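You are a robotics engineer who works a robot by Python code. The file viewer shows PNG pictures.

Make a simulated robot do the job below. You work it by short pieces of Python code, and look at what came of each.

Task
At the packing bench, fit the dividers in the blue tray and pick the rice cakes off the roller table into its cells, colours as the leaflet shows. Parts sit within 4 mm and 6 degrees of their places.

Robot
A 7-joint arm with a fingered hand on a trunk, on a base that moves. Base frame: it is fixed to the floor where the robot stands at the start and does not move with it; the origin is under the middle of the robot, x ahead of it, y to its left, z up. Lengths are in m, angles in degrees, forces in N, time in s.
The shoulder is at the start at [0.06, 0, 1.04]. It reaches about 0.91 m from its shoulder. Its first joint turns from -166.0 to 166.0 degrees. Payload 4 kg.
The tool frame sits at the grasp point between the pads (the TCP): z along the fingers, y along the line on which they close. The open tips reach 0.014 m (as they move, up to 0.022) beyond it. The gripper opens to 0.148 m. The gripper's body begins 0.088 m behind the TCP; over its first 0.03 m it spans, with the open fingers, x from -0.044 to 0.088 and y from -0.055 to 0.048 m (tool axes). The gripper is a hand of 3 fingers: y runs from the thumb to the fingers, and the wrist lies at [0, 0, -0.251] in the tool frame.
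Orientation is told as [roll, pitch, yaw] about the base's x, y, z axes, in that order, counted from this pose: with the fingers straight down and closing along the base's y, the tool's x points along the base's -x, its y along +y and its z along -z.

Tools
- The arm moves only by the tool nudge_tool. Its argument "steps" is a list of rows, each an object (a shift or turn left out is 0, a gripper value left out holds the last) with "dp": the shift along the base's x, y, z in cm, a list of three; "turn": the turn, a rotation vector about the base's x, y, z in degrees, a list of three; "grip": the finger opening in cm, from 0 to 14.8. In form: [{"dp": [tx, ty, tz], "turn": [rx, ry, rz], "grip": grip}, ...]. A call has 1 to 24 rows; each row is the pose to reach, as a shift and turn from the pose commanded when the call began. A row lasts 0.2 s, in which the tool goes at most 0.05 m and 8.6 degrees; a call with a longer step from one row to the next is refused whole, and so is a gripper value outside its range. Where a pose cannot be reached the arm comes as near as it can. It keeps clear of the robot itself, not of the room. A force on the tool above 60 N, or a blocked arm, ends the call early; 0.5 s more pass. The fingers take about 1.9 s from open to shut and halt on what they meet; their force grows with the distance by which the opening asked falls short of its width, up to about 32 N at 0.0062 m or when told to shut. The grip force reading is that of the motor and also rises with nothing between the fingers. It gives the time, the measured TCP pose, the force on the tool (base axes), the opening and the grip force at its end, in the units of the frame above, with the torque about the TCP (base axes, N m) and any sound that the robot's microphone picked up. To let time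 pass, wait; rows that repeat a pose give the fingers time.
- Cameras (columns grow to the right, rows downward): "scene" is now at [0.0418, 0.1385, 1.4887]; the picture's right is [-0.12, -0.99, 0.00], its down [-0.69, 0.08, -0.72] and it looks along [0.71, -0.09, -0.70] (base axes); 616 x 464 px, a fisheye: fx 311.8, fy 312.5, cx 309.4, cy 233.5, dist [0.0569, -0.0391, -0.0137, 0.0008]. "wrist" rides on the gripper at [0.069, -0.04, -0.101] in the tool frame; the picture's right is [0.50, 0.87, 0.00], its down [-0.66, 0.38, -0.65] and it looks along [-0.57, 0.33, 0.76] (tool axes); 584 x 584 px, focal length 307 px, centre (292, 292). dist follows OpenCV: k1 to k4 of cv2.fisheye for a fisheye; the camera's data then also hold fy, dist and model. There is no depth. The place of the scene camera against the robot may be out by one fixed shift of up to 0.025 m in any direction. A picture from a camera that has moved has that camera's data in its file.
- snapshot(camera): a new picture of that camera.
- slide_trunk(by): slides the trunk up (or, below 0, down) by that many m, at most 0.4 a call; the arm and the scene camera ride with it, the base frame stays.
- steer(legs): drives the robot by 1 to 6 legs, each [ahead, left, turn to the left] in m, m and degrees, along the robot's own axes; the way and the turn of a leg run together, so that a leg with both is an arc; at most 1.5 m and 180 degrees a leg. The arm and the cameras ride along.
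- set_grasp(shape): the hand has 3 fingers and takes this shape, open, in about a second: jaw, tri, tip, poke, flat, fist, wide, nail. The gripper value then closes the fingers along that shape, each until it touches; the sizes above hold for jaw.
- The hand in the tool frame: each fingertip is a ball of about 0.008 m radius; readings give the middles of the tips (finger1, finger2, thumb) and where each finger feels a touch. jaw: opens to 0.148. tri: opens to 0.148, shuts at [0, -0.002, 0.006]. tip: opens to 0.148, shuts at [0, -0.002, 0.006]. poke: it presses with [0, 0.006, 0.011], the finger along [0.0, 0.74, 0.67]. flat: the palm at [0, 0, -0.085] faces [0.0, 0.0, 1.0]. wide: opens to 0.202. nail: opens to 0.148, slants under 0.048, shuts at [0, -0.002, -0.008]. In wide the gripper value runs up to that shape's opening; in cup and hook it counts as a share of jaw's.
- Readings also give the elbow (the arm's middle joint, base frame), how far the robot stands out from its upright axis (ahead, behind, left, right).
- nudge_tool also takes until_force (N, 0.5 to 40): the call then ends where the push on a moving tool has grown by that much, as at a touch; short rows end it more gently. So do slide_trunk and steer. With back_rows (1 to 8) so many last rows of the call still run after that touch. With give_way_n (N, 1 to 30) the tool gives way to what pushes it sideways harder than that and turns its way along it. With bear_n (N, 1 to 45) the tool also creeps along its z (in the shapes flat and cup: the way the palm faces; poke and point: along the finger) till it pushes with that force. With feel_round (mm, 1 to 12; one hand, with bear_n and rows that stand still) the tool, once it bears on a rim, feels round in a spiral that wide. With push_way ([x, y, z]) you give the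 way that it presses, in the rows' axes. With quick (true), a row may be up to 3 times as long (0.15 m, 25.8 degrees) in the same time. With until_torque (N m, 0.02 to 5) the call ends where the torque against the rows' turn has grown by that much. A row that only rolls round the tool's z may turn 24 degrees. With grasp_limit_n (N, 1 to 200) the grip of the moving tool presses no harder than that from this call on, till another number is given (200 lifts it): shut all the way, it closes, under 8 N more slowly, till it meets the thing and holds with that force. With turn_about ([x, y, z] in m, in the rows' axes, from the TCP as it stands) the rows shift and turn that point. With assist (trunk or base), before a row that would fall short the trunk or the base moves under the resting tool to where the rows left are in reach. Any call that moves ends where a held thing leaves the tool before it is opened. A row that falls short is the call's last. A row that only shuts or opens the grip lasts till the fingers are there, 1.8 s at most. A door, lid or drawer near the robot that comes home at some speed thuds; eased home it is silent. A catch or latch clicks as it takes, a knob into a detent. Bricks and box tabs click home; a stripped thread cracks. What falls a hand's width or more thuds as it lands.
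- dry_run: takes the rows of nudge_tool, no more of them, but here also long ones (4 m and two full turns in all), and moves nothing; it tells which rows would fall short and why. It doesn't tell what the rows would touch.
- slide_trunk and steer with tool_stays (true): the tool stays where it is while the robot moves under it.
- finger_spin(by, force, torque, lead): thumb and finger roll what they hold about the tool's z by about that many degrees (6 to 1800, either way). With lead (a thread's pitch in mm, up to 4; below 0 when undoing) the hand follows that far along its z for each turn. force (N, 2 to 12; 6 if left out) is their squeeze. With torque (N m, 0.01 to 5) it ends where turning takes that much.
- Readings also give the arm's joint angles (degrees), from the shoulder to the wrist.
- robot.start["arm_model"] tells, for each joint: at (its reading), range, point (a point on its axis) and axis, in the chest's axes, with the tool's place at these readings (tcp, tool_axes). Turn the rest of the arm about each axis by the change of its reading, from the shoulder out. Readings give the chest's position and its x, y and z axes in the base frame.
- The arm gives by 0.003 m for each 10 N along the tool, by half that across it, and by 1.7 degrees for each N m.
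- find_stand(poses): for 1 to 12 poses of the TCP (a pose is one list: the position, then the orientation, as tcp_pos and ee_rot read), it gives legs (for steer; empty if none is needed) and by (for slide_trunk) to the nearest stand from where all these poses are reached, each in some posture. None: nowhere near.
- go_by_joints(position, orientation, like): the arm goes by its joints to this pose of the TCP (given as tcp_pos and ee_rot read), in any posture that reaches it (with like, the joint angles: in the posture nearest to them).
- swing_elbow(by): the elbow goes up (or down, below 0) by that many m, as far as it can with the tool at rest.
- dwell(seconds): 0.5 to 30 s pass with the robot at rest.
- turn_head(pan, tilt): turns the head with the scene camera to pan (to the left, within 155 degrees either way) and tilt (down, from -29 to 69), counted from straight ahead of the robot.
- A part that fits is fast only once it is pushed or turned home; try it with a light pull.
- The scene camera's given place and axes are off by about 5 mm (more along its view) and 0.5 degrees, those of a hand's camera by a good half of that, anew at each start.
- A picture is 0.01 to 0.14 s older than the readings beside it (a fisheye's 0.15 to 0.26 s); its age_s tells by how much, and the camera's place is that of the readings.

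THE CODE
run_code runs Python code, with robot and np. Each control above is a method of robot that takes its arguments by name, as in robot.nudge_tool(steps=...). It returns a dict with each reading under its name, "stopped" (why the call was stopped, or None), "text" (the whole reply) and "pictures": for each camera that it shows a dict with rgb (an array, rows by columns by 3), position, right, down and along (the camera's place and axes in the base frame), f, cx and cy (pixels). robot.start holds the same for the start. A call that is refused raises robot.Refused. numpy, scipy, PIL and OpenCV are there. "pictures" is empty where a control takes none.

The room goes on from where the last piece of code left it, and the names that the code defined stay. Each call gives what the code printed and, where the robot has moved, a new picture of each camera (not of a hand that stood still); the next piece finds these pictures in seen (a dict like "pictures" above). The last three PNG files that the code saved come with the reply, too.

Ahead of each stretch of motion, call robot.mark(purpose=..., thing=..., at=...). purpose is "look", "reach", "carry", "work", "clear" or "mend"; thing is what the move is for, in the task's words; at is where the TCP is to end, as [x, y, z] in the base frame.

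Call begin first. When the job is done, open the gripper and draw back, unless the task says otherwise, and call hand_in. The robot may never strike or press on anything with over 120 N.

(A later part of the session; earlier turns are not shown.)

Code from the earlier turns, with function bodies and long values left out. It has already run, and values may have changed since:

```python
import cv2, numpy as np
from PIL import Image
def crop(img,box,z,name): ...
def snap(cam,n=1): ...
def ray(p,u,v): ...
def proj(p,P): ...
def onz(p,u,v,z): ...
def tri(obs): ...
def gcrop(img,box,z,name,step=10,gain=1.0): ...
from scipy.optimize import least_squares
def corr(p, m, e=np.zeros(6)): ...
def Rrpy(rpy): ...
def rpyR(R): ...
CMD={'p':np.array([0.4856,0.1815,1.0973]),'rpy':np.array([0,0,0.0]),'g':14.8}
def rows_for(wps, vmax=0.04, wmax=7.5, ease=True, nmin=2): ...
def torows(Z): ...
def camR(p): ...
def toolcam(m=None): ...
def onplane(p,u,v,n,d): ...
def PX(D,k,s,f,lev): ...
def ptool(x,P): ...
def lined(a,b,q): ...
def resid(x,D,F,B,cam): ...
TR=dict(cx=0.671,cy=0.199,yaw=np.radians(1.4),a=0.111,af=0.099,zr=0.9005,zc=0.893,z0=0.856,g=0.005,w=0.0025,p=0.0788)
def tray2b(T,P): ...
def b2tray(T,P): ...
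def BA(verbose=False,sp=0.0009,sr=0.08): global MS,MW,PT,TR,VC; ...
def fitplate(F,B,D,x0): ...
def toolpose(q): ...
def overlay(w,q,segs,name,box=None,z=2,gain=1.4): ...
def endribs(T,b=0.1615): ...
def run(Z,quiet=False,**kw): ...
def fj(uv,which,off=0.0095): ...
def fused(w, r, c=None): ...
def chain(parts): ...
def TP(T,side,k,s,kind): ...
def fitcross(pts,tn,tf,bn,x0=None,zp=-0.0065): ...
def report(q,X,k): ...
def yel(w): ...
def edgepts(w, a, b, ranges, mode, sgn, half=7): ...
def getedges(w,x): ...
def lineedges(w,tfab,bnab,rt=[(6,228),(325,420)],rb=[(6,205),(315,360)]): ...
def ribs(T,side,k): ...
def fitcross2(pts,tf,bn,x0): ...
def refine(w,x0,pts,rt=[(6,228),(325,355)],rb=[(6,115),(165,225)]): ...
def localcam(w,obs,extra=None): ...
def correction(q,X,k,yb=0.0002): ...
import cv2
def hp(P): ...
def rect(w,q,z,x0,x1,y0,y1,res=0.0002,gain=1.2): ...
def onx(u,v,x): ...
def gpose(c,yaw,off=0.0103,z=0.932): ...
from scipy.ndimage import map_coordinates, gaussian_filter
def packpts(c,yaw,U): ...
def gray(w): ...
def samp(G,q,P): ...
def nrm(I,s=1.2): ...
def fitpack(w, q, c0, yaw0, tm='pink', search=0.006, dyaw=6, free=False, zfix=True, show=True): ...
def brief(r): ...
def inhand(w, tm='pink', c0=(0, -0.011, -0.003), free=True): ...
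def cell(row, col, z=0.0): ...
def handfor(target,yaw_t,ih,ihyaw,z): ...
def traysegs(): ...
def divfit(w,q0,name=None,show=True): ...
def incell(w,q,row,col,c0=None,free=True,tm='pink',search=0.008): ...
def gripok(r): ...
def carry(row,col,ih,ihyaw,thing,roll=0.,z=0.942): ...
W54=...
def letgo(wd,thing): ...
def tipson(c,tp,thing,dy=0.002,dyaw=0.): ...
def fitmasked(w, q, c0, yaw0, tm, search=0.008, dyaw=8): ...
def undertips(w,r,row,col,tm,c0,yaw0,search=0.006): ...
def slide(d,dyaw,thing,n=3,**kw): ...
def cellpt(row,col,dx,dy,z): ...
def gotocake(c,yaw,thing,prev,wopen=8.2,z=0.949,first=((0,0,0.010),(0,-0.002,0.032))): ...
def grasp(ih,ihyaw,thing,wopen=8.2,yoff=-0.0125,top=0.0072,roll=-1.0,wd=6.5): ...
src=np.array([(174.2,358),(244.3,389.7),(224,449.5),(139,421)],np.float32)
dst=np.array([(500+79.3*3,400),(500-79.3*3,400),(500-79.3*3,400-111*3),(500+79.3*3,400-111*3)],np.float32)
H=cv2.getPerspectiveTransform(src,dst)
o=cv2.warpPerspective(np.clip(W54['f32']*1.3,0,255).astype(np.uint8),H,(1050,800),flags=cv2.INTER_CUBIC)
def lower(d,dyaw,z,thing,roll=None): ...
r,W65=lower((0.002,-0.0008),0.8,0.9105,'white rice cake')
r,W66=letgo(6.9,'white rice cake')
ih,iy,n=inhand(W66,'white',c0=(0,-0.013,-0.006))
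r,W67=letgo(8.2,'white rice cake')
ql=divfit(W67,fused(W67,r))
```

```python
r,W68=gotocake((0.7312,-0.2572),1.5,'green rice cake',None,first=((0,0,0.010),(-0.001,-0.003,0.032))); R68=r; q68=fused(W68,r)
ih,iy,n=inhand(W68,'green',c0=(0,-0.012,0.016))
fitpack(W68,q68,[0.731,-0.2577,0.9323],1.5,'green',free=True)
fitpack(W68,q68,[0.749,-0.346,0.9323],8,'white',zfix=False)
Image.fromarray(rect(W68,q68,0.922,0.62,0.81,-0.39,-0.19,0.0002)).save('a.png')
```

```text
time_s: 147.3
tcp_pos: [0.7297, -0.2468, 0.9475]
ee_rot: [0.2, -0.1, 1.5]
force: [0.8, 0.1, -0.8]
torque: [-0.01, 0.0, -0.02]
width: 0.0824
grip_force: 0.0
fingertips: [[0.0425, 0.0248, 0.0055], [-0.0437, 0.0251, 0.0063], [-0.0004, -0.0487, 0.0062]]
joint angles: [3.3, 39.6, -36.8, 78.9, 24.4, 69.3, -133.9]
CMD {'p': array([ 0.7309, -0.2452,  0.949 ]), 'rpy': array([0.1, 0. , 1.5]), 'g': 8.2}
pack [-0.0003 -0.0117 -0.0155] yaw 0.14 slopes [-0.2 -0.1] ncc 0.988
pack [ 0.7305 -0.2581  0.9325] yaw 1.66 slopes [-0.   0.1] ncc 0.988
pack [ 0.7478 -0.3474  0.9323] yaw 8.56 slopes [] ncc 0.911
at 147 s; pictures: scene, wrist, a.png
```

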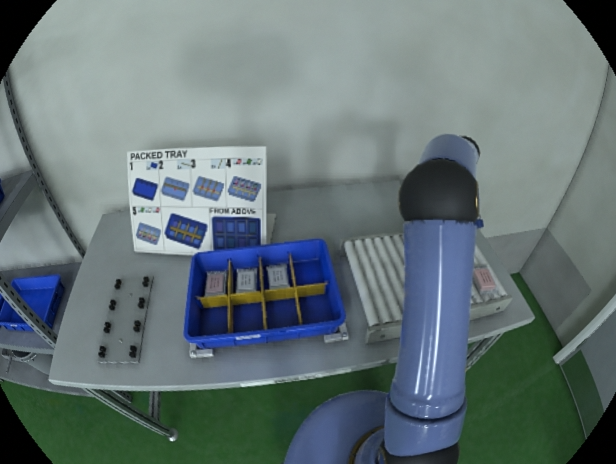

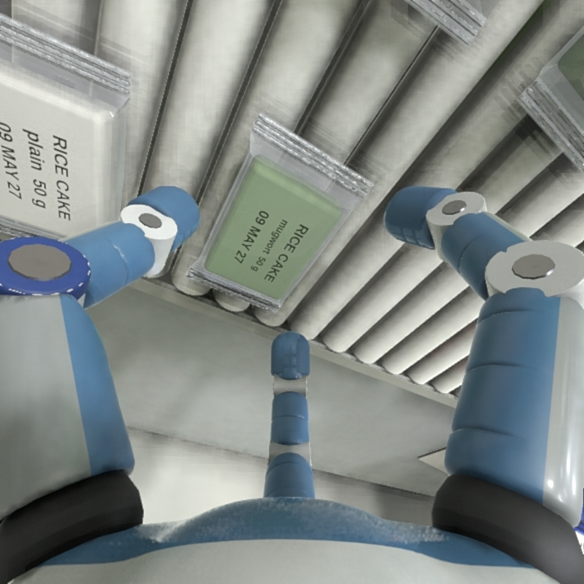

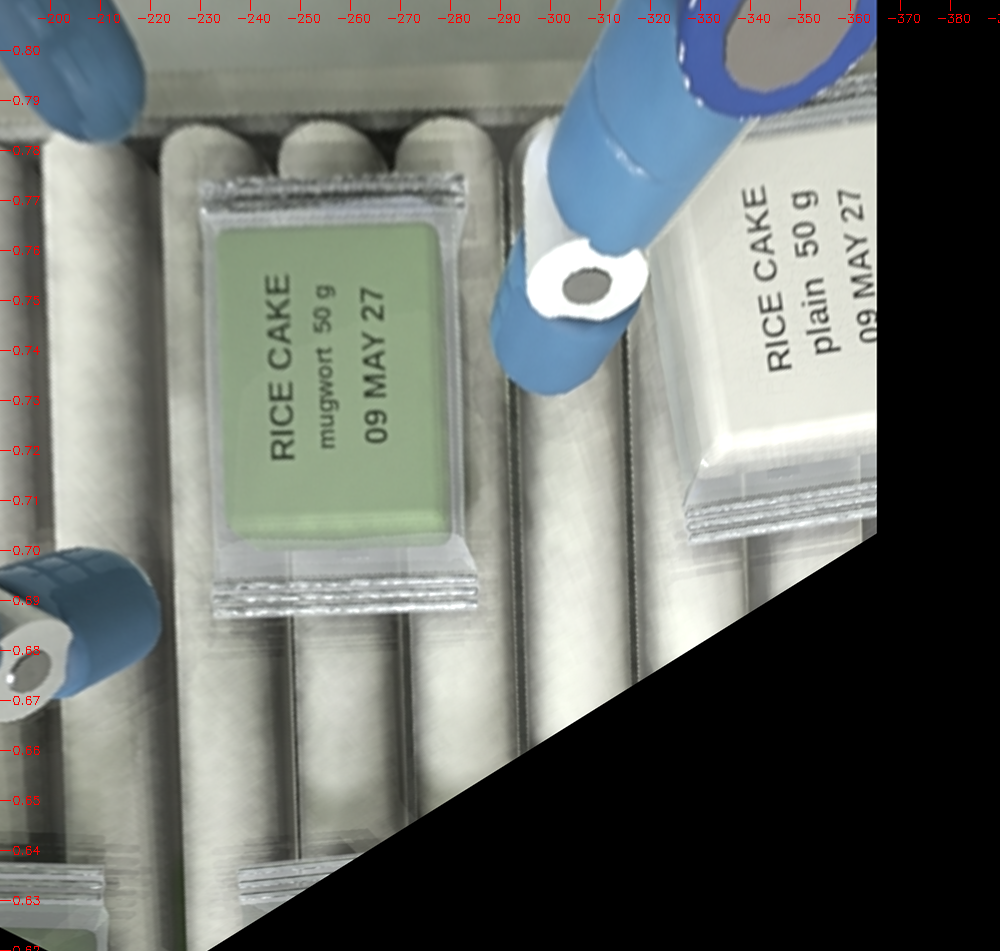

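```python
def gripok(r,ih,n):
    return r['stopped'] is None and r['grip_force']>4 and n>0.9 and 0.0055<ih[2]<0.0095
r,W69=grasp(ih,iy,'green rice cake')
ih,iy,n=inhand(W69,'green',c0=(0,-0.013,-0.007))
TOFF=np.array([0.002,0.0018,0])
if gripok(r,ih,n):
    r,W70=carry(1,3,(ih[0],-0.0137),iy*0.7,'green rice cake',roll=-1.0,z=0.946); R70=r
    ih,iy,n=inhand(W70,'green',c0=(0,-0.014,-0.006))
    ql=divfit(W70,fused(W70,r),'a.png'); print(toolpose(ql)[0]); c,yw=incell(W70,ql,1,3,cell(1,3,0.951),tm='green')
```

```text
time_s: 149.5
tcp_pos: [0.7306, -0.2446, 0.9245]
ee_rot: [-0.8, 0.0, 1.5]
force: [0.4, 0.4, -0.8]
mean force: [-0.29, -0.06, 0.6]
torque: [0.0, -0.03, -0.02]
width: 0.068
grip_force: 7.9
fingertips: [[0.0304, 0.0205, 0.0054], [-0.0319, 0.0206, 0.005], [0.0, -0.0437, 0.0058]]
touch: [[0.0308, 0.015, 0.006], [-0.0321, 0.0147, 0.0048], [0.0, -0.039, 0.0063]]
joint angles: [1.5, 41.3, -38.1, 81.4, 25.8, 65.8, -134.6]
CMD {'p': array([ 0.7315, -0.2444,  0.9261]), 'rpy': array([-0.9  ,  0.   ,  1.645]), 'g': 6.5}
pack [-0.0007 -0.0128  0.0066] yaw -0.59 slopes [-0.1  1. ] ncc 0.991
time_s: 152.4
tcp_pos: [0.7297, 0.0939, 0.9453]
ee_rot: [-1.2, -0.2, 1.9]
force: [0.4, -0.6, -1.1]
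torque: [-0.04, 0.04, -0.01]
width: 0.0668
grip_force: 7.8
fingertips: [[0.0302, 0.021, 0.0049], [-0.0305, 0.0217, 0.0055], [0.0, -0.0437, 0.0058]]
touch: [[0.0297, 0.0145, 0.0048], [-0.0302, 0.0152, 0.0052], [0.0, -0.0392, 0.0065]]
joint angles: [-39.6, 32.2, -37.1, 91.4, 19.8, 63.2, -94.2]
CMD {'p': array([0.7298, 0.0944, 0.946 ]), 'rpy': array([-1.    ,  0.    ,  2.2113]), 'g': 6.5}
pack [-0.0008 -0.0129  0.0065] yaw -0.42 slopes [0.5 1. ] ncc 0.991
divfit n 39 shift mm [-1.6 -1.7 -0.2] rot [-0.01  0.   -0.02] rms px 0.15
[0.728  0.0925 0.9453]
pack [0.7276 0.0797 0.9521] yaw 1.62 slopes [ 0.7 -0.2] ncc 0.991
off the cell middle: dx 0.1 dy 0.8 mm, turn -0.2 deg, top z 0.9521
at 152 s; pictures: scene, wrist, a.png
```

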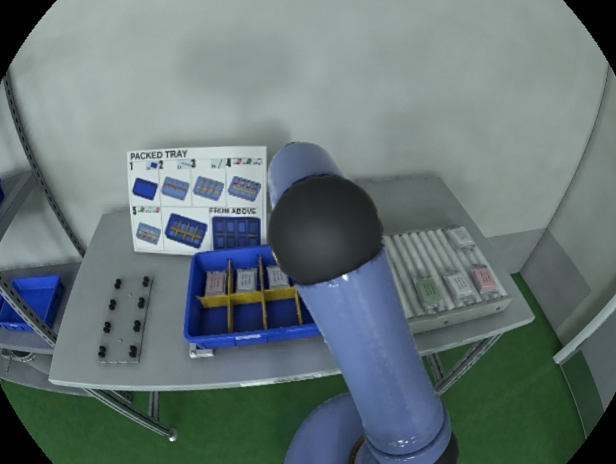

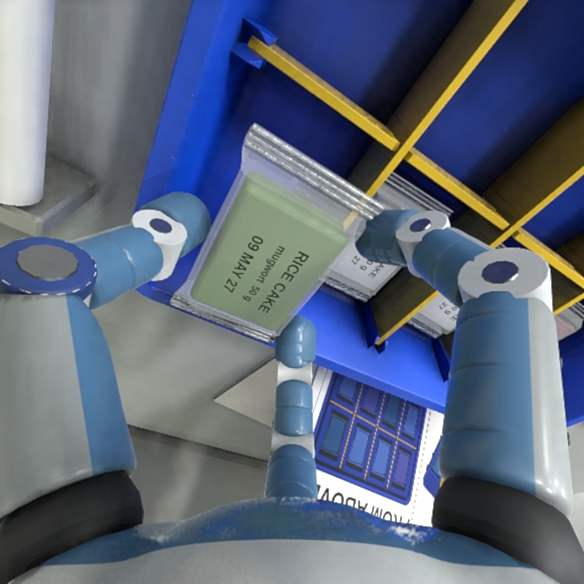

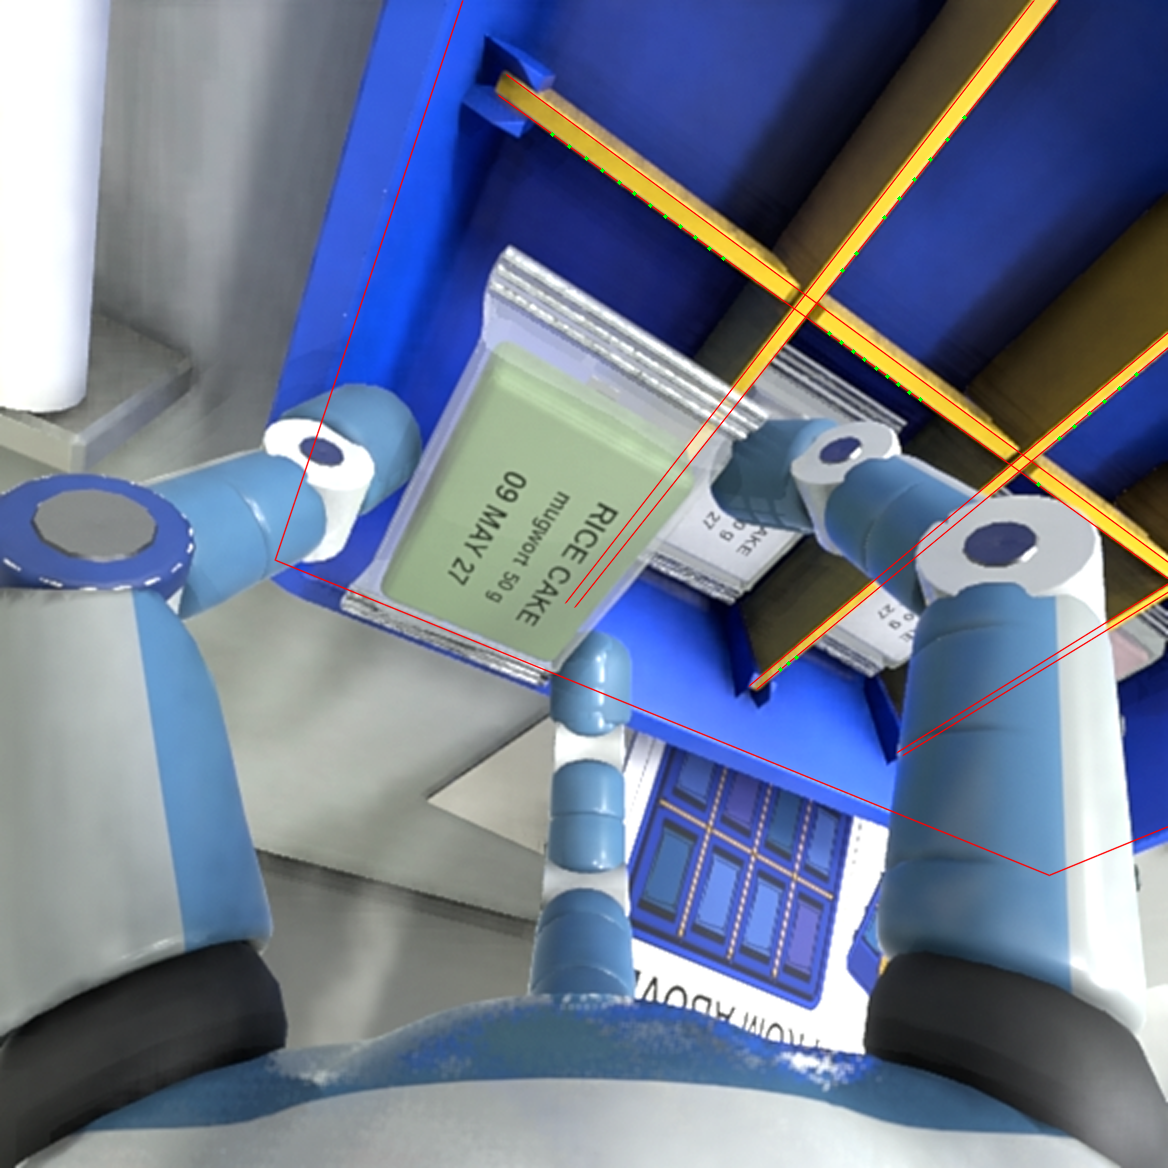

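```python
def lower(d,dyaw,z,thing,roll=None,pitch=None):
    p0=CMD['p'].copy(); h=np.array([p0[0]+d[0],p0[1]+d[1],z]); o0=CMD['rpy'].copy(); o=o0+[0,0,dyaw]; H=p0[2]-z; g=CMD['g']
    if roll is not None: o[0]=roll
    if pitch is not None: o[1]=pitch
    robot.mark(purpose='carry',thing=thing,at=h.tolist())
    Z=[np.r_[(p0+h)[:2]/2,z+0.75*H,(o0+o)/2,g],np.r_[h+[0,0,0.35*H],o,g],np.r_[h+[0,0,0.09*H],o,g],np.r_[h,o,g]]
    r=run(Z); return r,snap('wrist',3)
def release(row,col,tm,thing,aim,wd=8.2,tol=0.0013):
    r,w=letgo(6.9,thing)
    ih,iy,n=inhand(w,tm,c0=(0,-0.013,-0.006))
    q=divfit(w,fused(w,r)); zt=toolpose(q)[0][2]+0.006
    c,yw=incell(w,q,row,col,cell(row,col,zt if n>0.9 else 0.8756),tm=tm)
    d=b2tray(TR,c)-b2tray(TR,cell(row,col))
    if n>0.9 and abs(d[0]-aim[0])<tol and abs(d[1]-aim[1])<tol and np.abs(r['force']).max()<2.2:
        r,w=letgo(wd,thing); q=divfit(w,fused(w,r)); print('LANDED'); c,yw=incell(w,q,row,col,tm=tm)
    else: print('NOT RELEASED')
    return r,w
r,W71=lower((0.0002,0.0006),0.5,0.9183,'green rice cake',roll=-1.5,pitch=0.5)
r,W72=release(1,3,'green','green rice cake',(0.0002,0.0006),wd=8.0); R72=r
```

```text
time_s: 153.4
tcp_pos: [0.7294, 0.0933, 0.9166]
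ee_rot: [-1.5, 0.4, 2.3]
force: [-0.2, 0.5, -0.4]
torque: [-0.01, 0.0, -0.01]
width: 0.0671
grip_force: 8.8
fingertips: [[0.0302, 0.021, 0.0049], [-0.0302, 0.0207, 0.0049], [0.0006, -0.0451, 0.0058]]
touch: [[0.03, 0.0151, 0.0045], [-0.0304, 0.0144, 0.0041], [0.0002, -0.0393, 0.0061]]
joint angles: [-38.6, 34.6, -35.5, 92.7, 20.7, 60.2, -95.1]
CMD {'p': array([0.73  , 0.095 , 0.9183]), 'rpy': array([-1.5   ,  0.5   ,  2.7113]), 'g': 6.5}
time_s: 154.0
tcp_pos: [0.7294, 0.0932, 0.9168]
ee_rot: [-1.6, 0.3, 2.4]
force: [-0.3, -0.2, -0.2]
mean force: [0.22, 0.09, -0.71]
torque: [0.03, 0.04, 0.01]
width: 0.0697
grip_force: 0.1
fingertips: [[0.0312, 0.0217, 0.0046], [-0.0315, 0.0229, 0.0049], [-0.0006, -0.0471, 0.0064]]
touch: [[0.0312, 0.0145, 0.0042], [-0.031, 0.0139, 0.0046], [-0.0006, -0.0404, 0.0058]]
joint angles: [-38.6, 34.6, -35.5, 92.7, 20.6, 60.1, -95.2]
CMD {'p': array([0.73  , 0.095 , 0.9183]), 'rpy': array([-1.5   ,  0.5   ,  2.7113]), 'g': 6.9}
pack [-0.0009 -0.0135  0.0062] yaw -0.2 slopes [0.1 1.3] ncc 0.992
divfit n 36 shift mm [-1.8 -0.9 -0.1] rot [-0.  0. -0.] rms px 0.16
pack [0.7284 0.0798 0.9238] yaw 2.33 slopes [-0.2 -0.2] ncc 0.992
off the cell middle: dx 0.9 dy 0.9 mm, turn 0.5 deg, top z 0.9238
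time_s: 154.9
tcp_pos: [0.7294, 0.0932, 0.917]
ee_rot: [-1.6, 0.3, 2.4]
force: [-0.3, 1.2, -0.3]
mean force: [-0.31, 0.02, 0.1]
torque: [-0.01, 0.02, -0.02]
width: 0.0813
grip_force: 0.1
fingertips: [[0.0422, 0.024, 0.0062], [-0.0417, 0.024, 0.006], [0.0, -0.0489, 0.0057]]
joint angles: [-38.6, 34.6, -35.5, 92.7, 20.6, 60.1, -95.1]
CMD {'p': array([0.73  , 0.095 , 0.9183]), 'rpy': array([-1.5   ,  0.5   ,  2.7113]), 'g': 8.0}
divfit n 28 shift mm [-1.8 -0.9 -0.1] rot [-0.  0.  0.] rms px 0.15
LANDED
pack [0.7281 0.0785 0.8761] yaw 4.36 slopes [-0.2  0.2] ncc 0.981
off the cell middle: dx 0.5 dy -0.4 mm, turn 2.6 deg, top z 0.8761
at 155 s; pictures: scene, wrist
```

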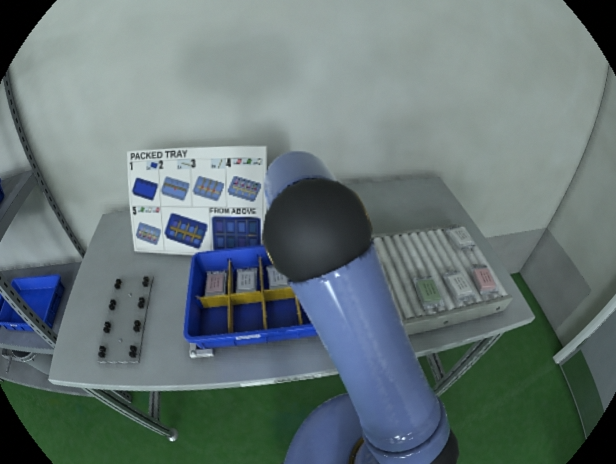

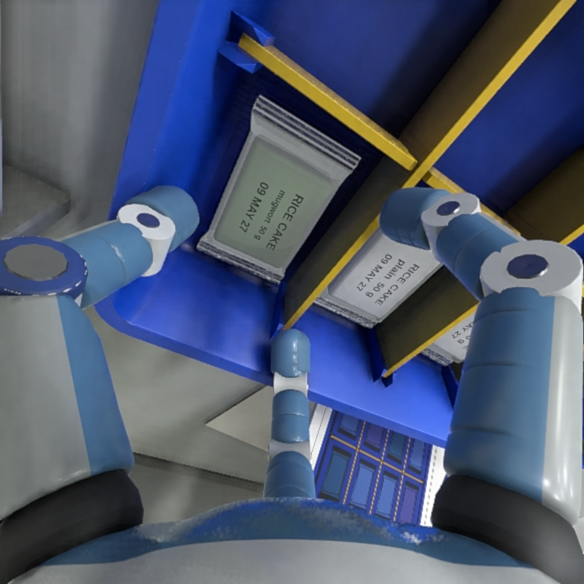

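```python
r,W73=gotocake((0.7482,-0.3466),8.6,'white rice cake',None,first=((0,0.001,0.010),(-0.001,0,0.030))); R73=r; q73=fused(W73,r)
ih,iy,n=inhand(W73,'white',c0=(0,-0.012,0.016))
fitpack(W73,q73,[0.7478,-0.3474,0.9323],8.6,'white',free=True)
Image.fromarray(rect(W73,q73,0.912,0.66,0.83,-0.43,-0.26,0.0002)).save('a.png')
```

```text
time_s: 158.2
tcp_pos: [0.746, -0.3365, 0.9477]
ee_rot: [0.1, -0.1, 8.2]
force: [-0.1, 0.7, 0.1]
torque: [0.05, 0.0, -0.02]
width: 0.0806
grip_force: 0.1
fingertips: [[0.0422, 0.024, 0.0062], [-0.0419, 0.0236, 0.0066], [-0.0001, -0.0478, 0.0063]]
joint angles: [16.7, 50.3, -34.8, 58.7, 26.8, 78.0, -144.9]
CMD {'p': array([ 0.7464, -0.3347,  0.949 ]), 'rpy': array([0.1, 0. , 8.6]), 'g': 8.2}
pack [ 0.0002 -0.0136 -0.0159] yaw 0.39 slopes [-0.1 -0.1] ncc 0.996
pack [ 0.7484 -0.3489  0.9322] yaw 8.57 slopes [-0.1 -0. ] ncc 0.996
at 158 s; pictures: scene, wrist, a.png
```

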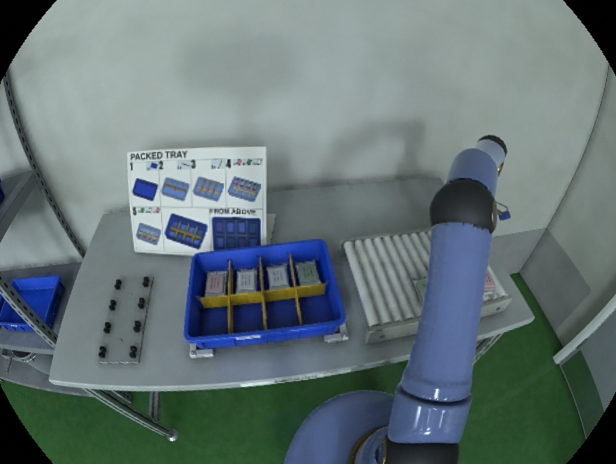

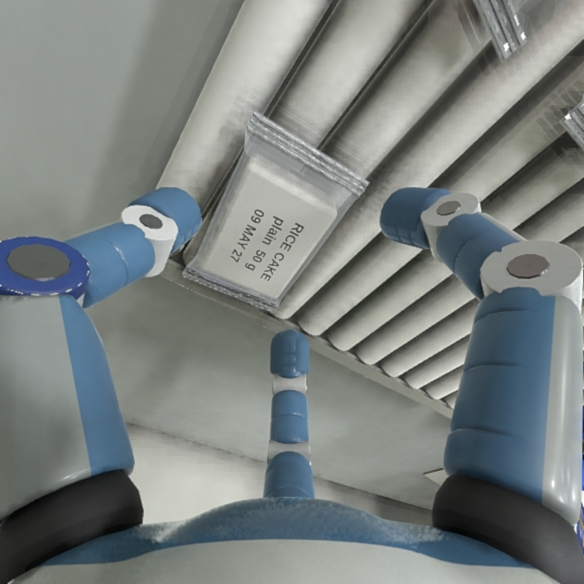

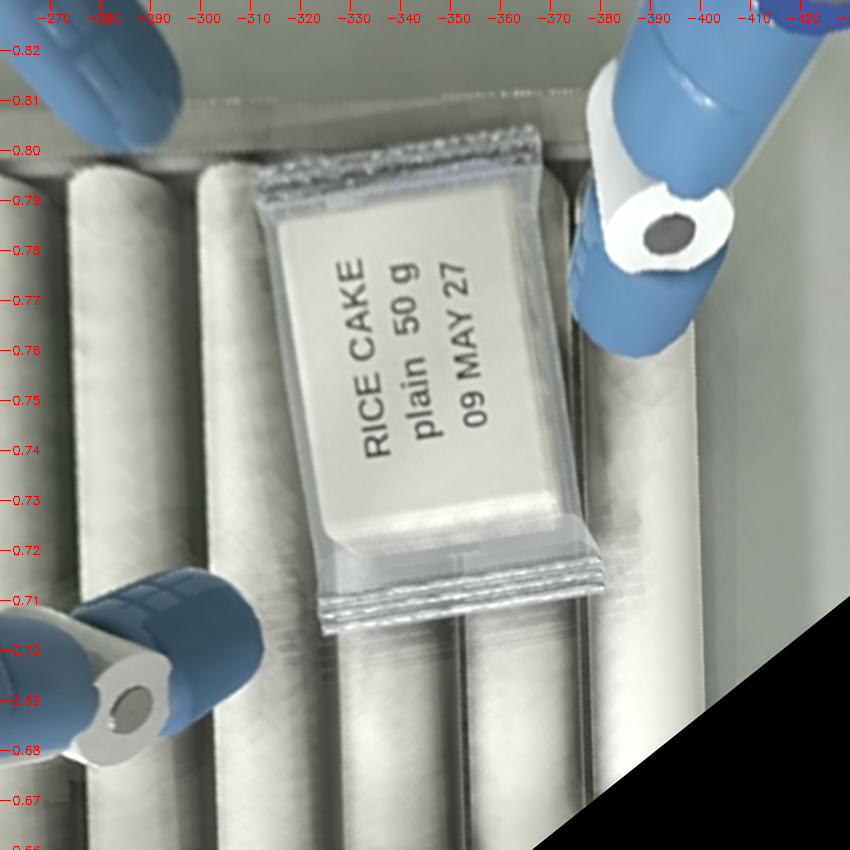

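```python
r,W74=grasp(ih,iy,'white rice cake',top=0.0068)
ih,iy,n=inhand(W74,'white',c0=(0,-0.013,-0.007))
TOFF=np.array([0.001,-0.0015,0])
if gripok(r,ih,n):
    r,W75=carry(-1,0,(ih[0],-0.0135),iy*0.7,'white rice cake',roll=3.0,z=0.946); R75=r
    ih,iy,n=inhand(W75,'white',c0=(0,-0.014,-0.006))
    ql=divfit(W75,fused(W75,r),'a.png'); print(toolpose(ql)[0]); c,yw=incell(W75,ql,-1,0,cell(-1,0,0.951),tm='white')
```

```text
time_s: 160.4
tcp_pos: [0.7476, -0.3362, 0.9248]
ee_rot: [-1.0, 0.2, 8.7]
force: [0.1, -0.2, 0.1]
mean force: [0.16, -0.18, 0.44]
torque: [-0.02, -0.04, 0.02]
width: 0.0681
grip_force: 7.7
fingertips: [[0.0321, 0.0207, 0.0045], [-0.0315, 0.0212, 0.005], [0.0009, -0.0442, 0.0062]]
touch: [[0.0314, 0.0163, 0.0047], [-0.0319, 0.0141, 0.0051], [0.0007, -0.0394, 0.005]]
joint angles: [16.0, 51.3, -34.3, 61.1, 26.4, 74.2, -145.4]
CMD {'p': array([ 0.7477, -0.3356,  0.9261]), 'rpy': array([-0.9   ,  0.    ,  8.9922]), 'g': 6.5}
pack [-0.0014 -0.0125  0.0064] yaw -0.5 slopes [0.1 1. ] ncc 0.996
time_s: 164.9
tcp_pos: [0.6091, 0.3257, 0.944]
ee_rot: [2.6, 0.1, 2.1]
force: [0.4, -0.2, -0.7]
torque: [0.04, -0.01, 0.0]
width: 0.0671
grip_force: 8.1
fingertips: [[0.0311, 0.0191, 0.0053], [-0.0295, 0.0201, 0.0052], [0.0003, -0.0459, 0.006]]
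touch: [[0.0305, 0.0128, 0.0047], [-0.0296, 0.014, 0.0052], [-0.0001, -0.0397, 0.0061]]
joint angles: [-63.4, 29.5, -28.6, 93.0, 18.2, 60.3, -63.2]
CMD {'p': array([0.61  , 0.3252, 0.946 ]), 'rpy': array([3.    , 0.    , 2.1516]), 'g': 6.5}
pack [-0.0022 -0.0143  0.0062] yaw 0.71 slopes [0.8 1.2] ncc 0.995
divfit n 20 shift mm [-2.6 -0.3 -0.1] rot [0.   0.01 0.01] rms px 0.28
[0.6069 0.325  0.9445]
pack [0.6054 0.3104 0.9499] yaw 2.81 slopes [1.  3.7] ncc 0.995
off the cell middle: dx -2.9 dy -2.7 mm, turn 1.0 deg, top z 0.9499
at 165 s; pictures: scene, wrist, a.png
```

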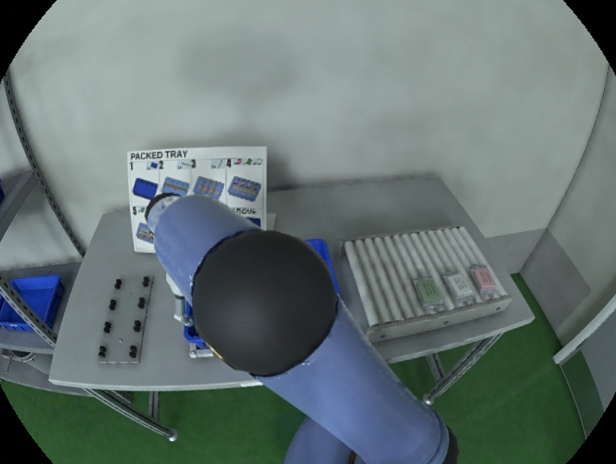

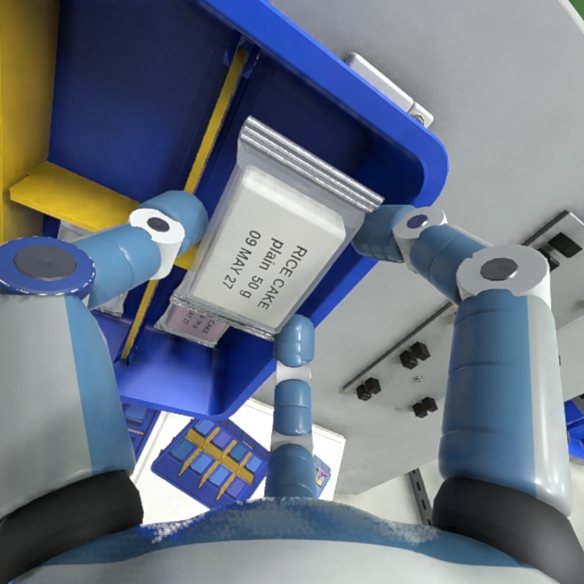

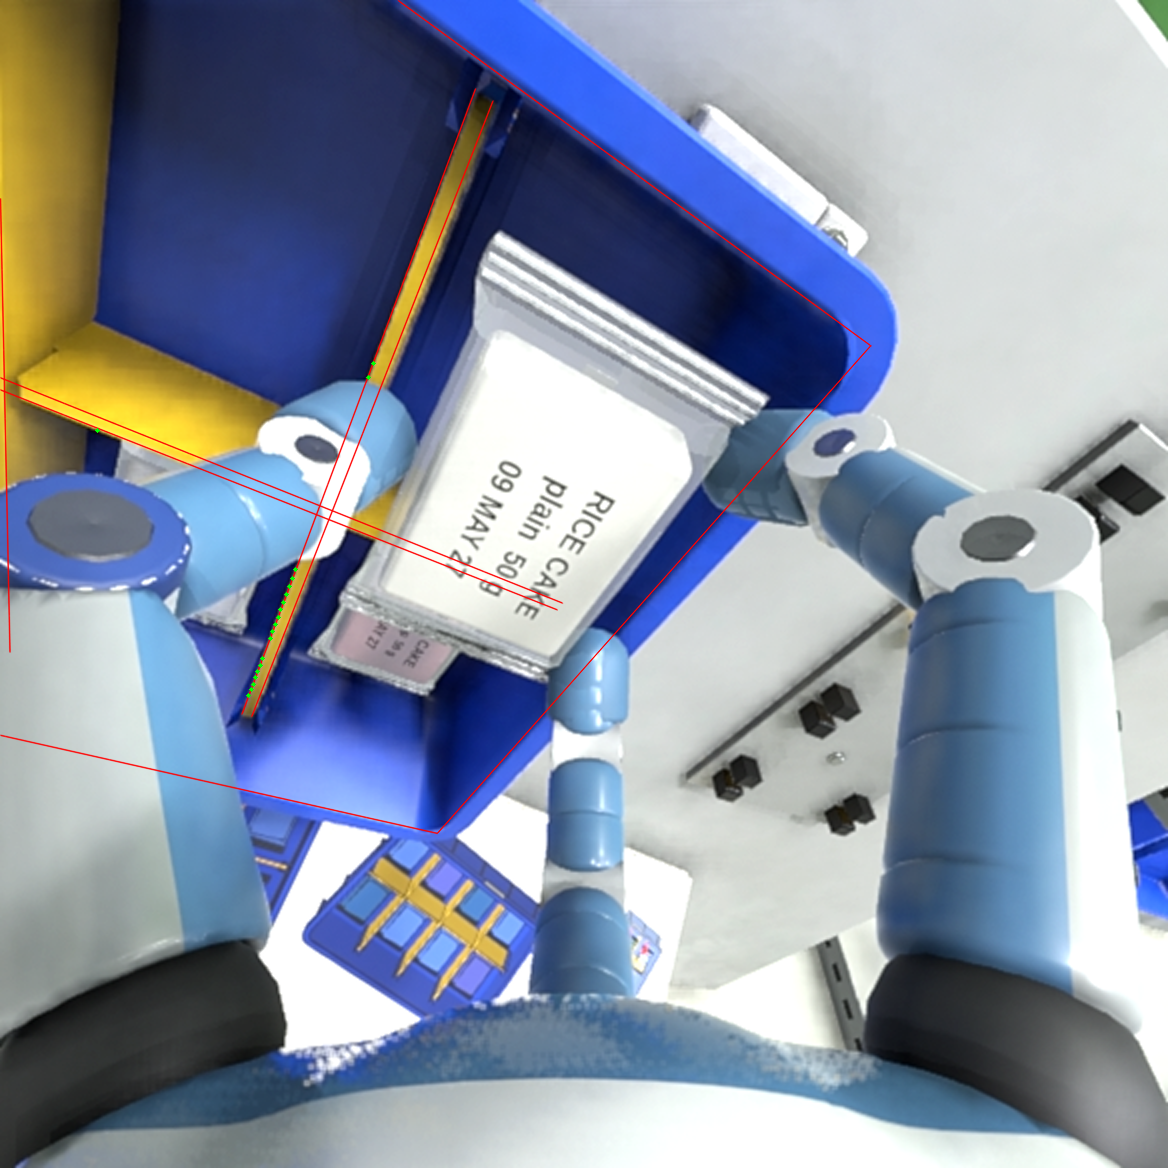

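```python
def divfit(w,q0,name=None,show=True):
    I=w.get('f32',w['rgb']).astype(np.float32); Sm=I.sum(2)/3
    Yl=(0.5*(I[...,0]+I[...,1])-I[...,2])/(Sm+15); Yr=(0.5*(I[...,0]+I[...,1])-I[...,2])
    ct=b2tray(TR,q0['position']); zt=0.8935; zb=0.855; t=0.0018; p=TR['p']; E=[]
    for s in (-1,1):
        for y in np.arange(-0.146,0.1461,0.003):
            if min(abs(y-k*p) for k in (-1,0,1))<0.008: continue
            if (ct[0]-s*t)*s<0: E.append(([s*t,y,zt],[s,0,0],[0,1,0]))
            elif (ct[0]-s*t)*s>0.02: E.append(([s*t,y,zb],[s,0,0],[0,1,0]))
        for k in (-1,0,1):
            for x in np.arange(-0.098,0.0981,0.004):
                if abs(x)<0.008: continue
                if (ct[1]-k*p-s*t)*s<0: E.append(([x,k*p+s*t,zt],[0,s,0],[1,0,0]))
    tb=lambda P:tray2b(TR,P)
    q=q0; e=np.zeros(6)
    for it,rng in enumerate((9,4)):
        Ps,Ns,Us=[],[],[]
        for P,n,d in E:
            P=np.array(P); Pb=tb(P)
            if (Pb-q['position'])@q['along']<0.03: continue
            u=proj(q,Pb); du=proj(q,tb(P+0.001*np.array(d)))-u; du/=np.linalg.norm(du); nu=np.array([du[1],-du[0]])
            if (proj(q,tb(P+0.001*np.array(n)))-u)@nu<0: nu=-nu
            if u.min()<8 or u.max()>575: continue
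            ss=np.arange(-rng-2,rng+2.01,0.25); L=u+ss[:,None]*nu
            a=np.mean([map_coordinates(Yr,[L[:,1]+j*du[1],L[:,0]+j*du[0]],order=1,mode='nearest') for j in (-1,0,1)],0)
            b=map_coordinates(Yl,[L[:,1],L[:,0]],order=1,mode='nearest')
            g=-np.gradient(gaussian_filter(a,2)); i=int(np.argmax(g[10:-10]))+10
            if b[i-10]<0.5 or b[i+10]>-0.55: continue
            w_=np.maximum(g[i-6:i+7],0); s_=(w_*ss[i-6:i+7]).sum()/w_.sum()
            Ps.append(Pb); Ns.append(nu); Us.append(u+s_*nu)
        Ps,Ns,Us=map(np.array,(Ps,Ns,Us))
        f=lambda e:np.r_[((proj(corr(q0,np.zeros(6),e),Ps)-Us)*Ns).sum(1)/2.5,e[:2]/0.003,e[2]/0.0008,e[3:5]/np.radians(0.08),e[5]/np.radians(0.2)]
        s=least_squares(f,e,x_scale=0.001,loss='soft_l1'); e=s.x; q=corr(q0,np.zeros(6),e)
    nl=int((np.abs(b2tray(TR,Ps)[:,0])<0.003).sum())
    if show: print('divfit n',len(Ps),'long',nl,'shift mm',(e[:3]*1e3).round(1),'rot',np.degrees(e[3:]).round(2),'rms px',round(float(np.sqrt(np.mean((f(e)[:-6]*2.5)**2))),2))
    if name:
        overlay(w,q,traysegs(),name,z=2,gain=1.3); o=np.array(Image.open(name))
        for u in Us: cv2.circle(o,tuple(np.round((u+0.5)*2-0.5).astype(int).tolist()),2,(0,255,0),-1)
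        Image.fromarray(o).save(name)
    return q
ql=divfit(W75,fused(W75,R75),'a.png'); print(toolpose(ql)[0]); c,yw=incell(W75,ql,-1,0,cell(-1,0,0.951),tm='white')
```

```text
divfit n 48 long 20 shift mm [-2.1 -0.5 -0.3] rot [-0.    0.    0.07] rms px 0.52
[0.6073 0.3248 0.9444]
pack [0.6058 0.3102 0.9498] yaw 2.87 slopes [1.  3.7] ncc 0.995
off the cell middle: dx -2.5 dy -2.9 mm, turn 1.1 deg, top z 0.9498
at 165 s; pictures: a.png
```

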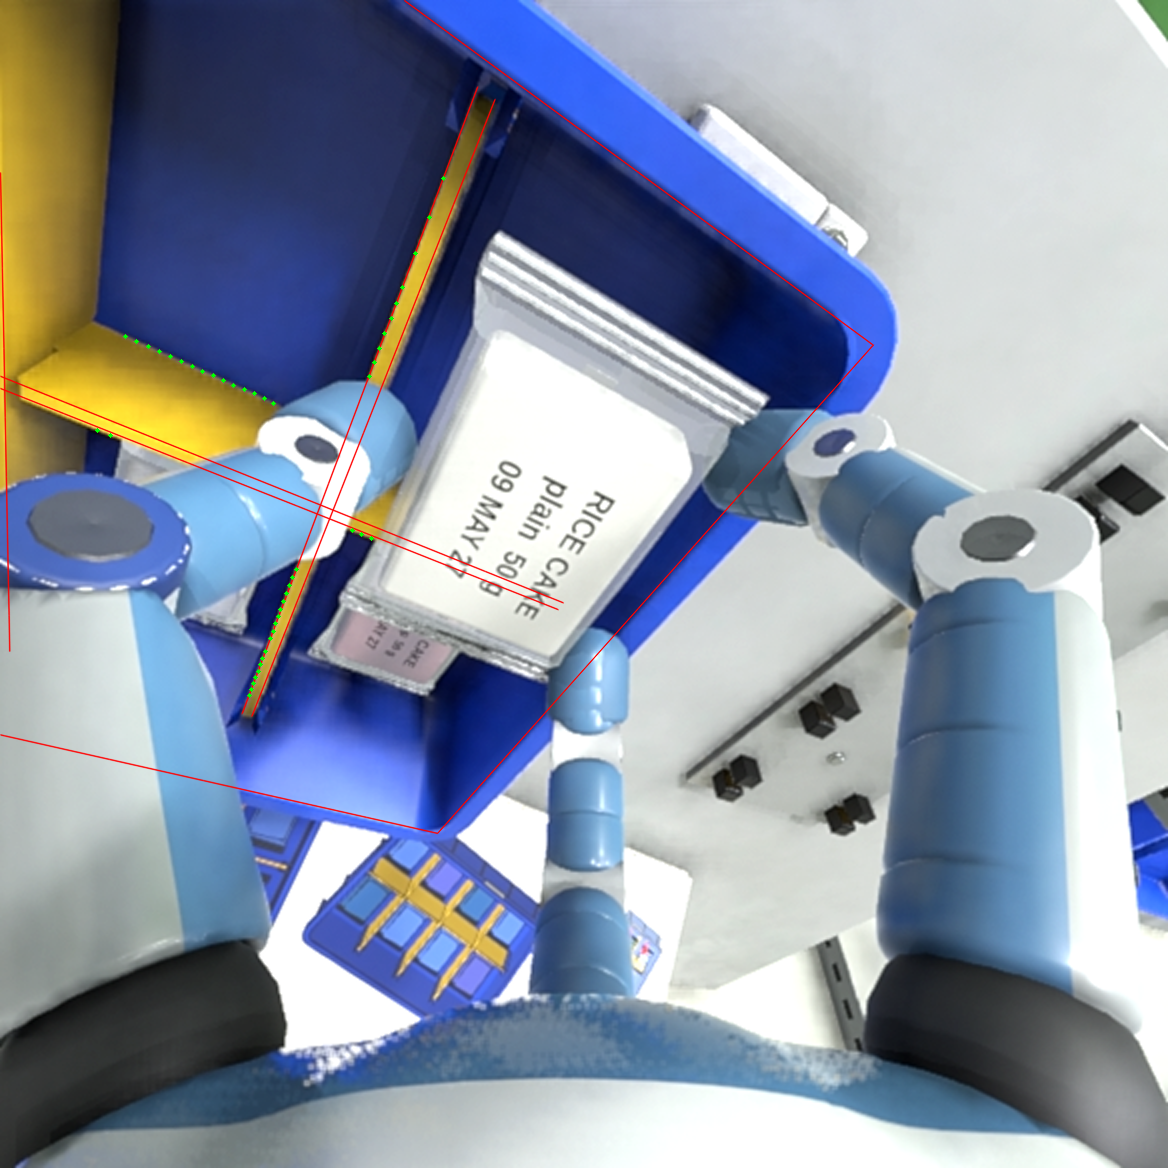

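```python
r,W76=lower((0.0017,0.0008),-0.8,0.925,'white rice cake',roll=3.8,pitch=0.8)
r,W77=release(-1,0,'white','white rice cake',(-0.0005,-0.0029),wd=8.0); R77=r
```

```text
time_s: 165.9
tcp_pos: [0.612, 0.3254, 0.9249]
ee_rot: [3.8, 0.7, 1.2]
force: [0.5, -0.1, -0.3]
torque: [0.01, -0.02, 0.01]
width: 0.0675
grip_force: 7.8
fingertips: [[0.0311, 0.0191, 0.0053], [-0.0295, 0.0201, 0.0052], [0.0003, -0.0459, 0.006]]
touch: [[0.0311, 0.0133, 0.0053], [-0.0308, 0.0138, 0.0052], [0.0002, -0.0403, 0.0063]]
joint angles: [-61.6, 30.9, -27.3, 94.4, 20.4, 57.5, -64.4]
CMD {'p': array([0.6117, 0.326 , 0.925 ]), 'rpy': array([3.8   , 0.8   , 1.3516]), 'g': 6.5}
time_s: 166.5
tcp_pos: [0.612, 0.3255, 0.9246]
ee_rot: [3.8, 0.7, 1.2]
force: [0.0, -0.2, 0.2]
mean force: [-0.2, 0.33, -0.55]
torque: [0.04, -0.01, -0.01]
width: 0.0697
grip_force: 0.1
fingertips: [[0.0311, 0.0191, 0.0053], [-0.0299, 0.0214, 0.0046], [0.0002, -0.0479, 0.006]]
touch: [[0.0308, 0.0118, 0.0042], [-0.0306, 0.013, 0.0051], [0.0004, -0.0413, 0.0061]]
joint angles: [-61.6, 31.0, -27.3, 94.4, 20.4, 57.4, -64.4]
CMD {'p': array([0.6117, 0.326 , 0.925 ]), 'rpy': array([3.8   , 0.8   , 1.3516]), 'g': 6.9}
pack [-0.0022 -0.015   0.0057] yaw 0.85 slopes [0.7 1.3] ncc 0.996
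divfit n 48 long 17 shift mm [-1.7 -0.8 -0.1] rot [-0.    0.    0.01] rms px 0.56
pack [0.6083 0.3097 0.9292] yaw 1.95 slopes [0.3 5.1] ncc 0.995
off the cell middle: dx 0.0 dy -3.5 mm, turn 0.2 deg, top z 0.9292
time_s: 167.4
tcp_pos: [0.612, 0.3255, 0.9248]
ee_rot: [3.8, 0.7, 1.2]
force: [0.5, -0.6, 0.1]
mean force: [-0.15, -0.18, -0.19]
torque: [0.02, -0.01, -0.01]
width: 0.0812
grip_force: 0.0
fingertips: [[0.0417, 0.0243, 0.0054], [-0.0423, 0.0246, 0.0056], [0.0001, -0.0496, 0.007]]
joint angles: [-61.6, 31.0, -27.3, 94.4, 20.4, 57.5, -64.4]
CMD {'p': array([0.6117, 0.326 , 0.925 ]), 'rpy': array([3.8   , 0.8   , 1.3516]), 'g': 8.0}
divfit n 53 long 21 shift mm [-1.8 -1.  -0.3] rot [-0.01  0.    0.06] rms px 0.84
LANDED
pack [0.6094 0.3118 0.8766] yaw -0.44 slopes [-0.1  0.1] ncc 0.989
off the cell middle: dx 1.2 dy -1.4 mm, turn -2.2 deg, top z 0.8766
at 167 s; pictures: scene, wrist
```

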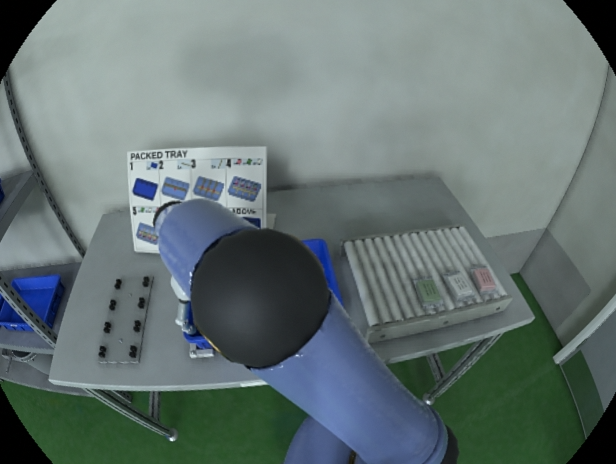

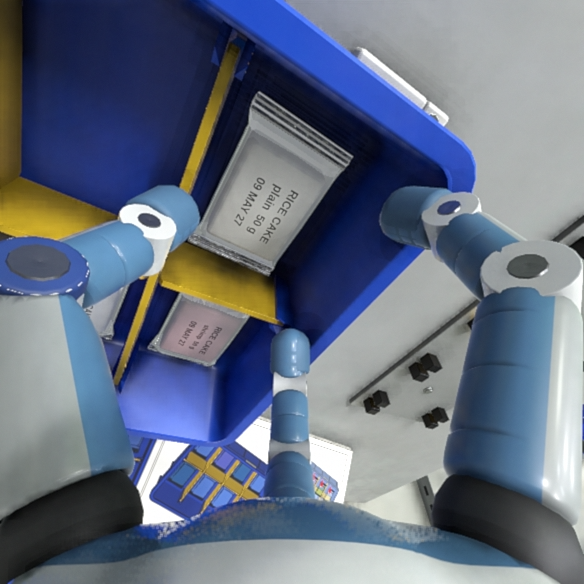

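```python
r,W78=gotocake((0.593,-0.1805),-0.5,'green rice cake',None,first=((0,-0.001,0.010),(0,-0.005,0.026))); R78=r; q78=fused(W78,r)
ih,iy,n=inhand(W78,'green',c0=(0,-0.012,0.016))
fitpack(W78,q78,[0.593,-0.1805,0.9323],-0.5,'green',free=True)
fitpack(W78,q78,[0.594,-0.266,0.9323],6,'white',zfix=False)
Image.fromarray(rect(W78,q78,0.922,0.52,0.68,-0.31,-0.12,0.0002)).save('a.png')
```

```text
time_s: 170.9
tcp_pos: [0.5922, -0.1679, 0.9494]
ee_rot: [0.0, 0.1, -0.7]
force: [0.0, -0.2, 1.4]
torque: [0.02, 0.04, -0.03]
width: 0.0817
grip_force: 0.0
fingertips: [[0.0417, 0.0243, 0.0054], [-0.0423, 0.0246, 0.0056], [0.0001, -0.0496, 0.007]]
joint angles: [-20.7, 15.4, -51.6, 116.8, 14.7, 54.6, -127.9]
CMD {'p': array([ 0.5931, -0.1685,  0.949 ]), 'rpy': array([ 0.1,  0. , -0.5]), 'g': 8.2}
pack [ 0.0004 -0.0137 -0.0168] yaw -0.83 slopes [0.1 0.1] ncc 0.988
pack [ 0.5928 -0.1822  0.9318] yaw -1.54 slopes [-0.1  0.2] ncc 0.988
pack [ 0.5949 -0.2671  0.9315] yaw 5.34 slopes [] ncc 0.985
at 171 s; pictures: scene, wrist, a.png
```

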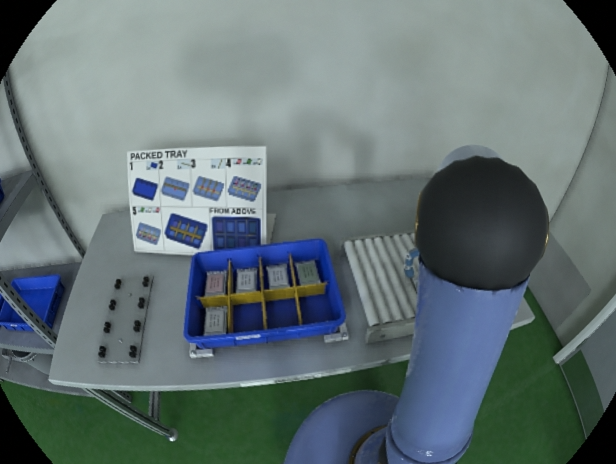

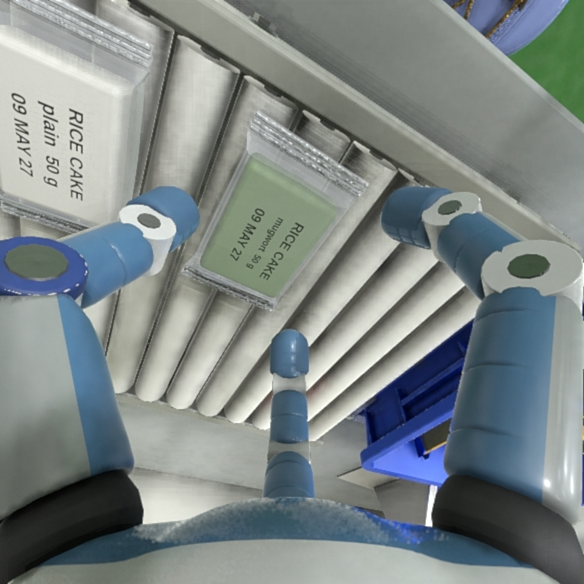

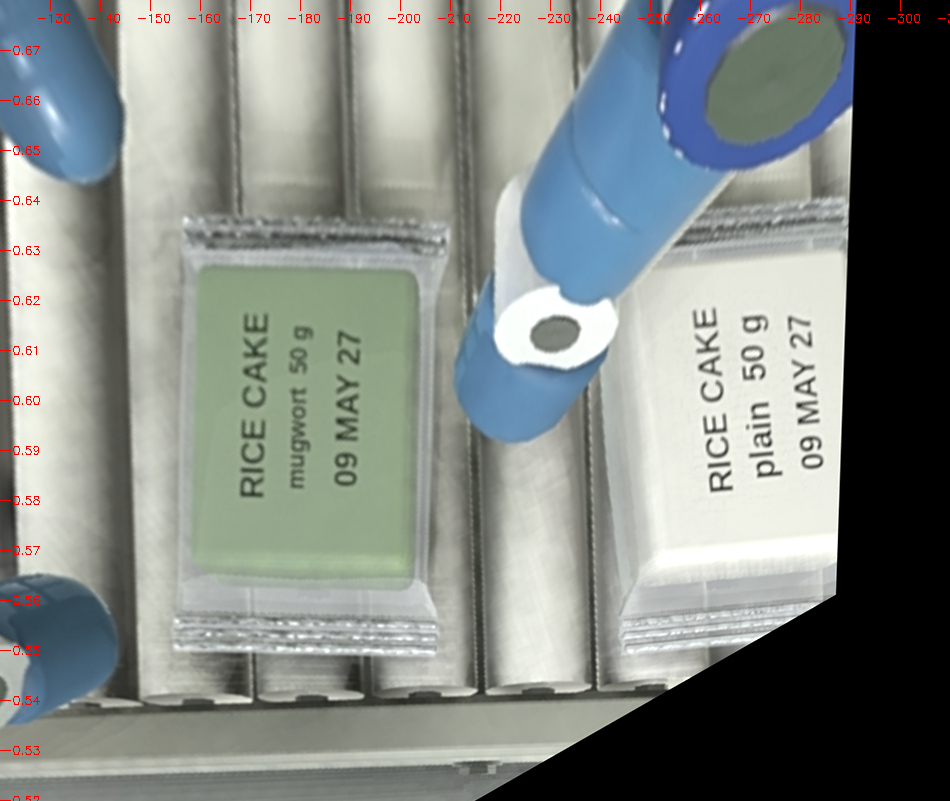

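```python
r,W79=grasp(ih,iy,'green rice cake',top=0.0071)
ih,iy,n=inhand(W79,'green',c0=(0,-0.013,-0.007))
TOFF=np.array([0.001,0.002,0])
if gripok(r,ih,n):
    r,W80=carry(-1,1,(ih[0],-0.0137),iy*0.3,'green rice cake',roll=-0.8,z=0.943); R80=r
    ih,iy,n=inhand(W80,'green',c0=(0,-0.014,-0.006))
    ql=divfit(W80,fused(W80,r),'a.png'); print(toolpose(ql)[0]); c,yw=incell(W80,ql,-1,1,cell(-1,1,0.949),tm='green')
```

```text
time_s: 173.0
tcp_pos: [0.5936, -0.1708, 0.9242]
ee_rot: [-0.9, -0.1, -1.5]
force: [0.0, -0.2, 2.3]
mean force: [-0.08, 0.07, 2.46]
torque: [-0.06, 0.04, 0.0]
width: 0.068
grip_force: 8.5
fingertips: [[0.0314, 0.021, 0.0049], [-0.032, 0.0216, 0.005], [0.0007, -0.0438, 0.0062]]
touch: [[0.0318, 0.0151, 0.0051], [-0.0328, 0.0156, 0.0062], [0.0001, -0.0387, 0.0059]]
joint angles: [-19.1, 18.1, -49.9, 118.8, 17.1, 50.0, -128.9]
CMD {'p': array([ 0.5944, -0.1697,  0.9249]), 'rpy': array([-0.9   ,  0.    , -1.3303]), 'g': 6.5}
pack [-0.0012 -0.0124  0.0071] yaw 0.07 slopes [-0.2  1. ] ncc 0.991
time_s: 176.3
tcp_pos: [0.6113, 0.2498, 0.9421]
ee_rot: [-0.9, 0.0, 1.8]
force: [0.4, 0.3, -0.4]
torque: [-0.06, 0.01, 0.02]
width: 0.0681
grip_force: 8.2
fingertips: [[0.0335, 0.0205, 0.0049], [-0.0321, 0.0196, 0.0049], [-0.0002, -0.0451, 0.0061]]
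touch: [[0.0332, 0.0144, 0.0045], [-0.032, 0.014, 0.0064], [0.0001, -0.0394, 0.0053]]
joint angles: [-62.1, 24.3, -32.5, 102.0, 14.2, 58.3, -67.5]
CMD {'p': array([0.6124, 0.2496, 0.943 ]), 'rpy': array([-0.8   ,  0.    ,  1.7775]), 'g': 6.5}
pack [-0.0011 -0.0137  0.0065] yaw 0.3 slopes [-0.3  1.3] ncc 0.991
divfit n 57 long 24 shift mm [-1.8 -1.2 -1. ] rot [-0.02  0.02  0.05] rms px 0.52
[0.6104 0.2487 0.9412]
pack [0.6097 0.2351 0.9479] yaw 2.19 slopes [-0.3  0.4] ncc 0.991
off the cell middle: dx -1.0 dy 1.2 mm, turn 0.4 deg, top z 0.9479
at 176 s; pictures: scene, wrist, a.png
```

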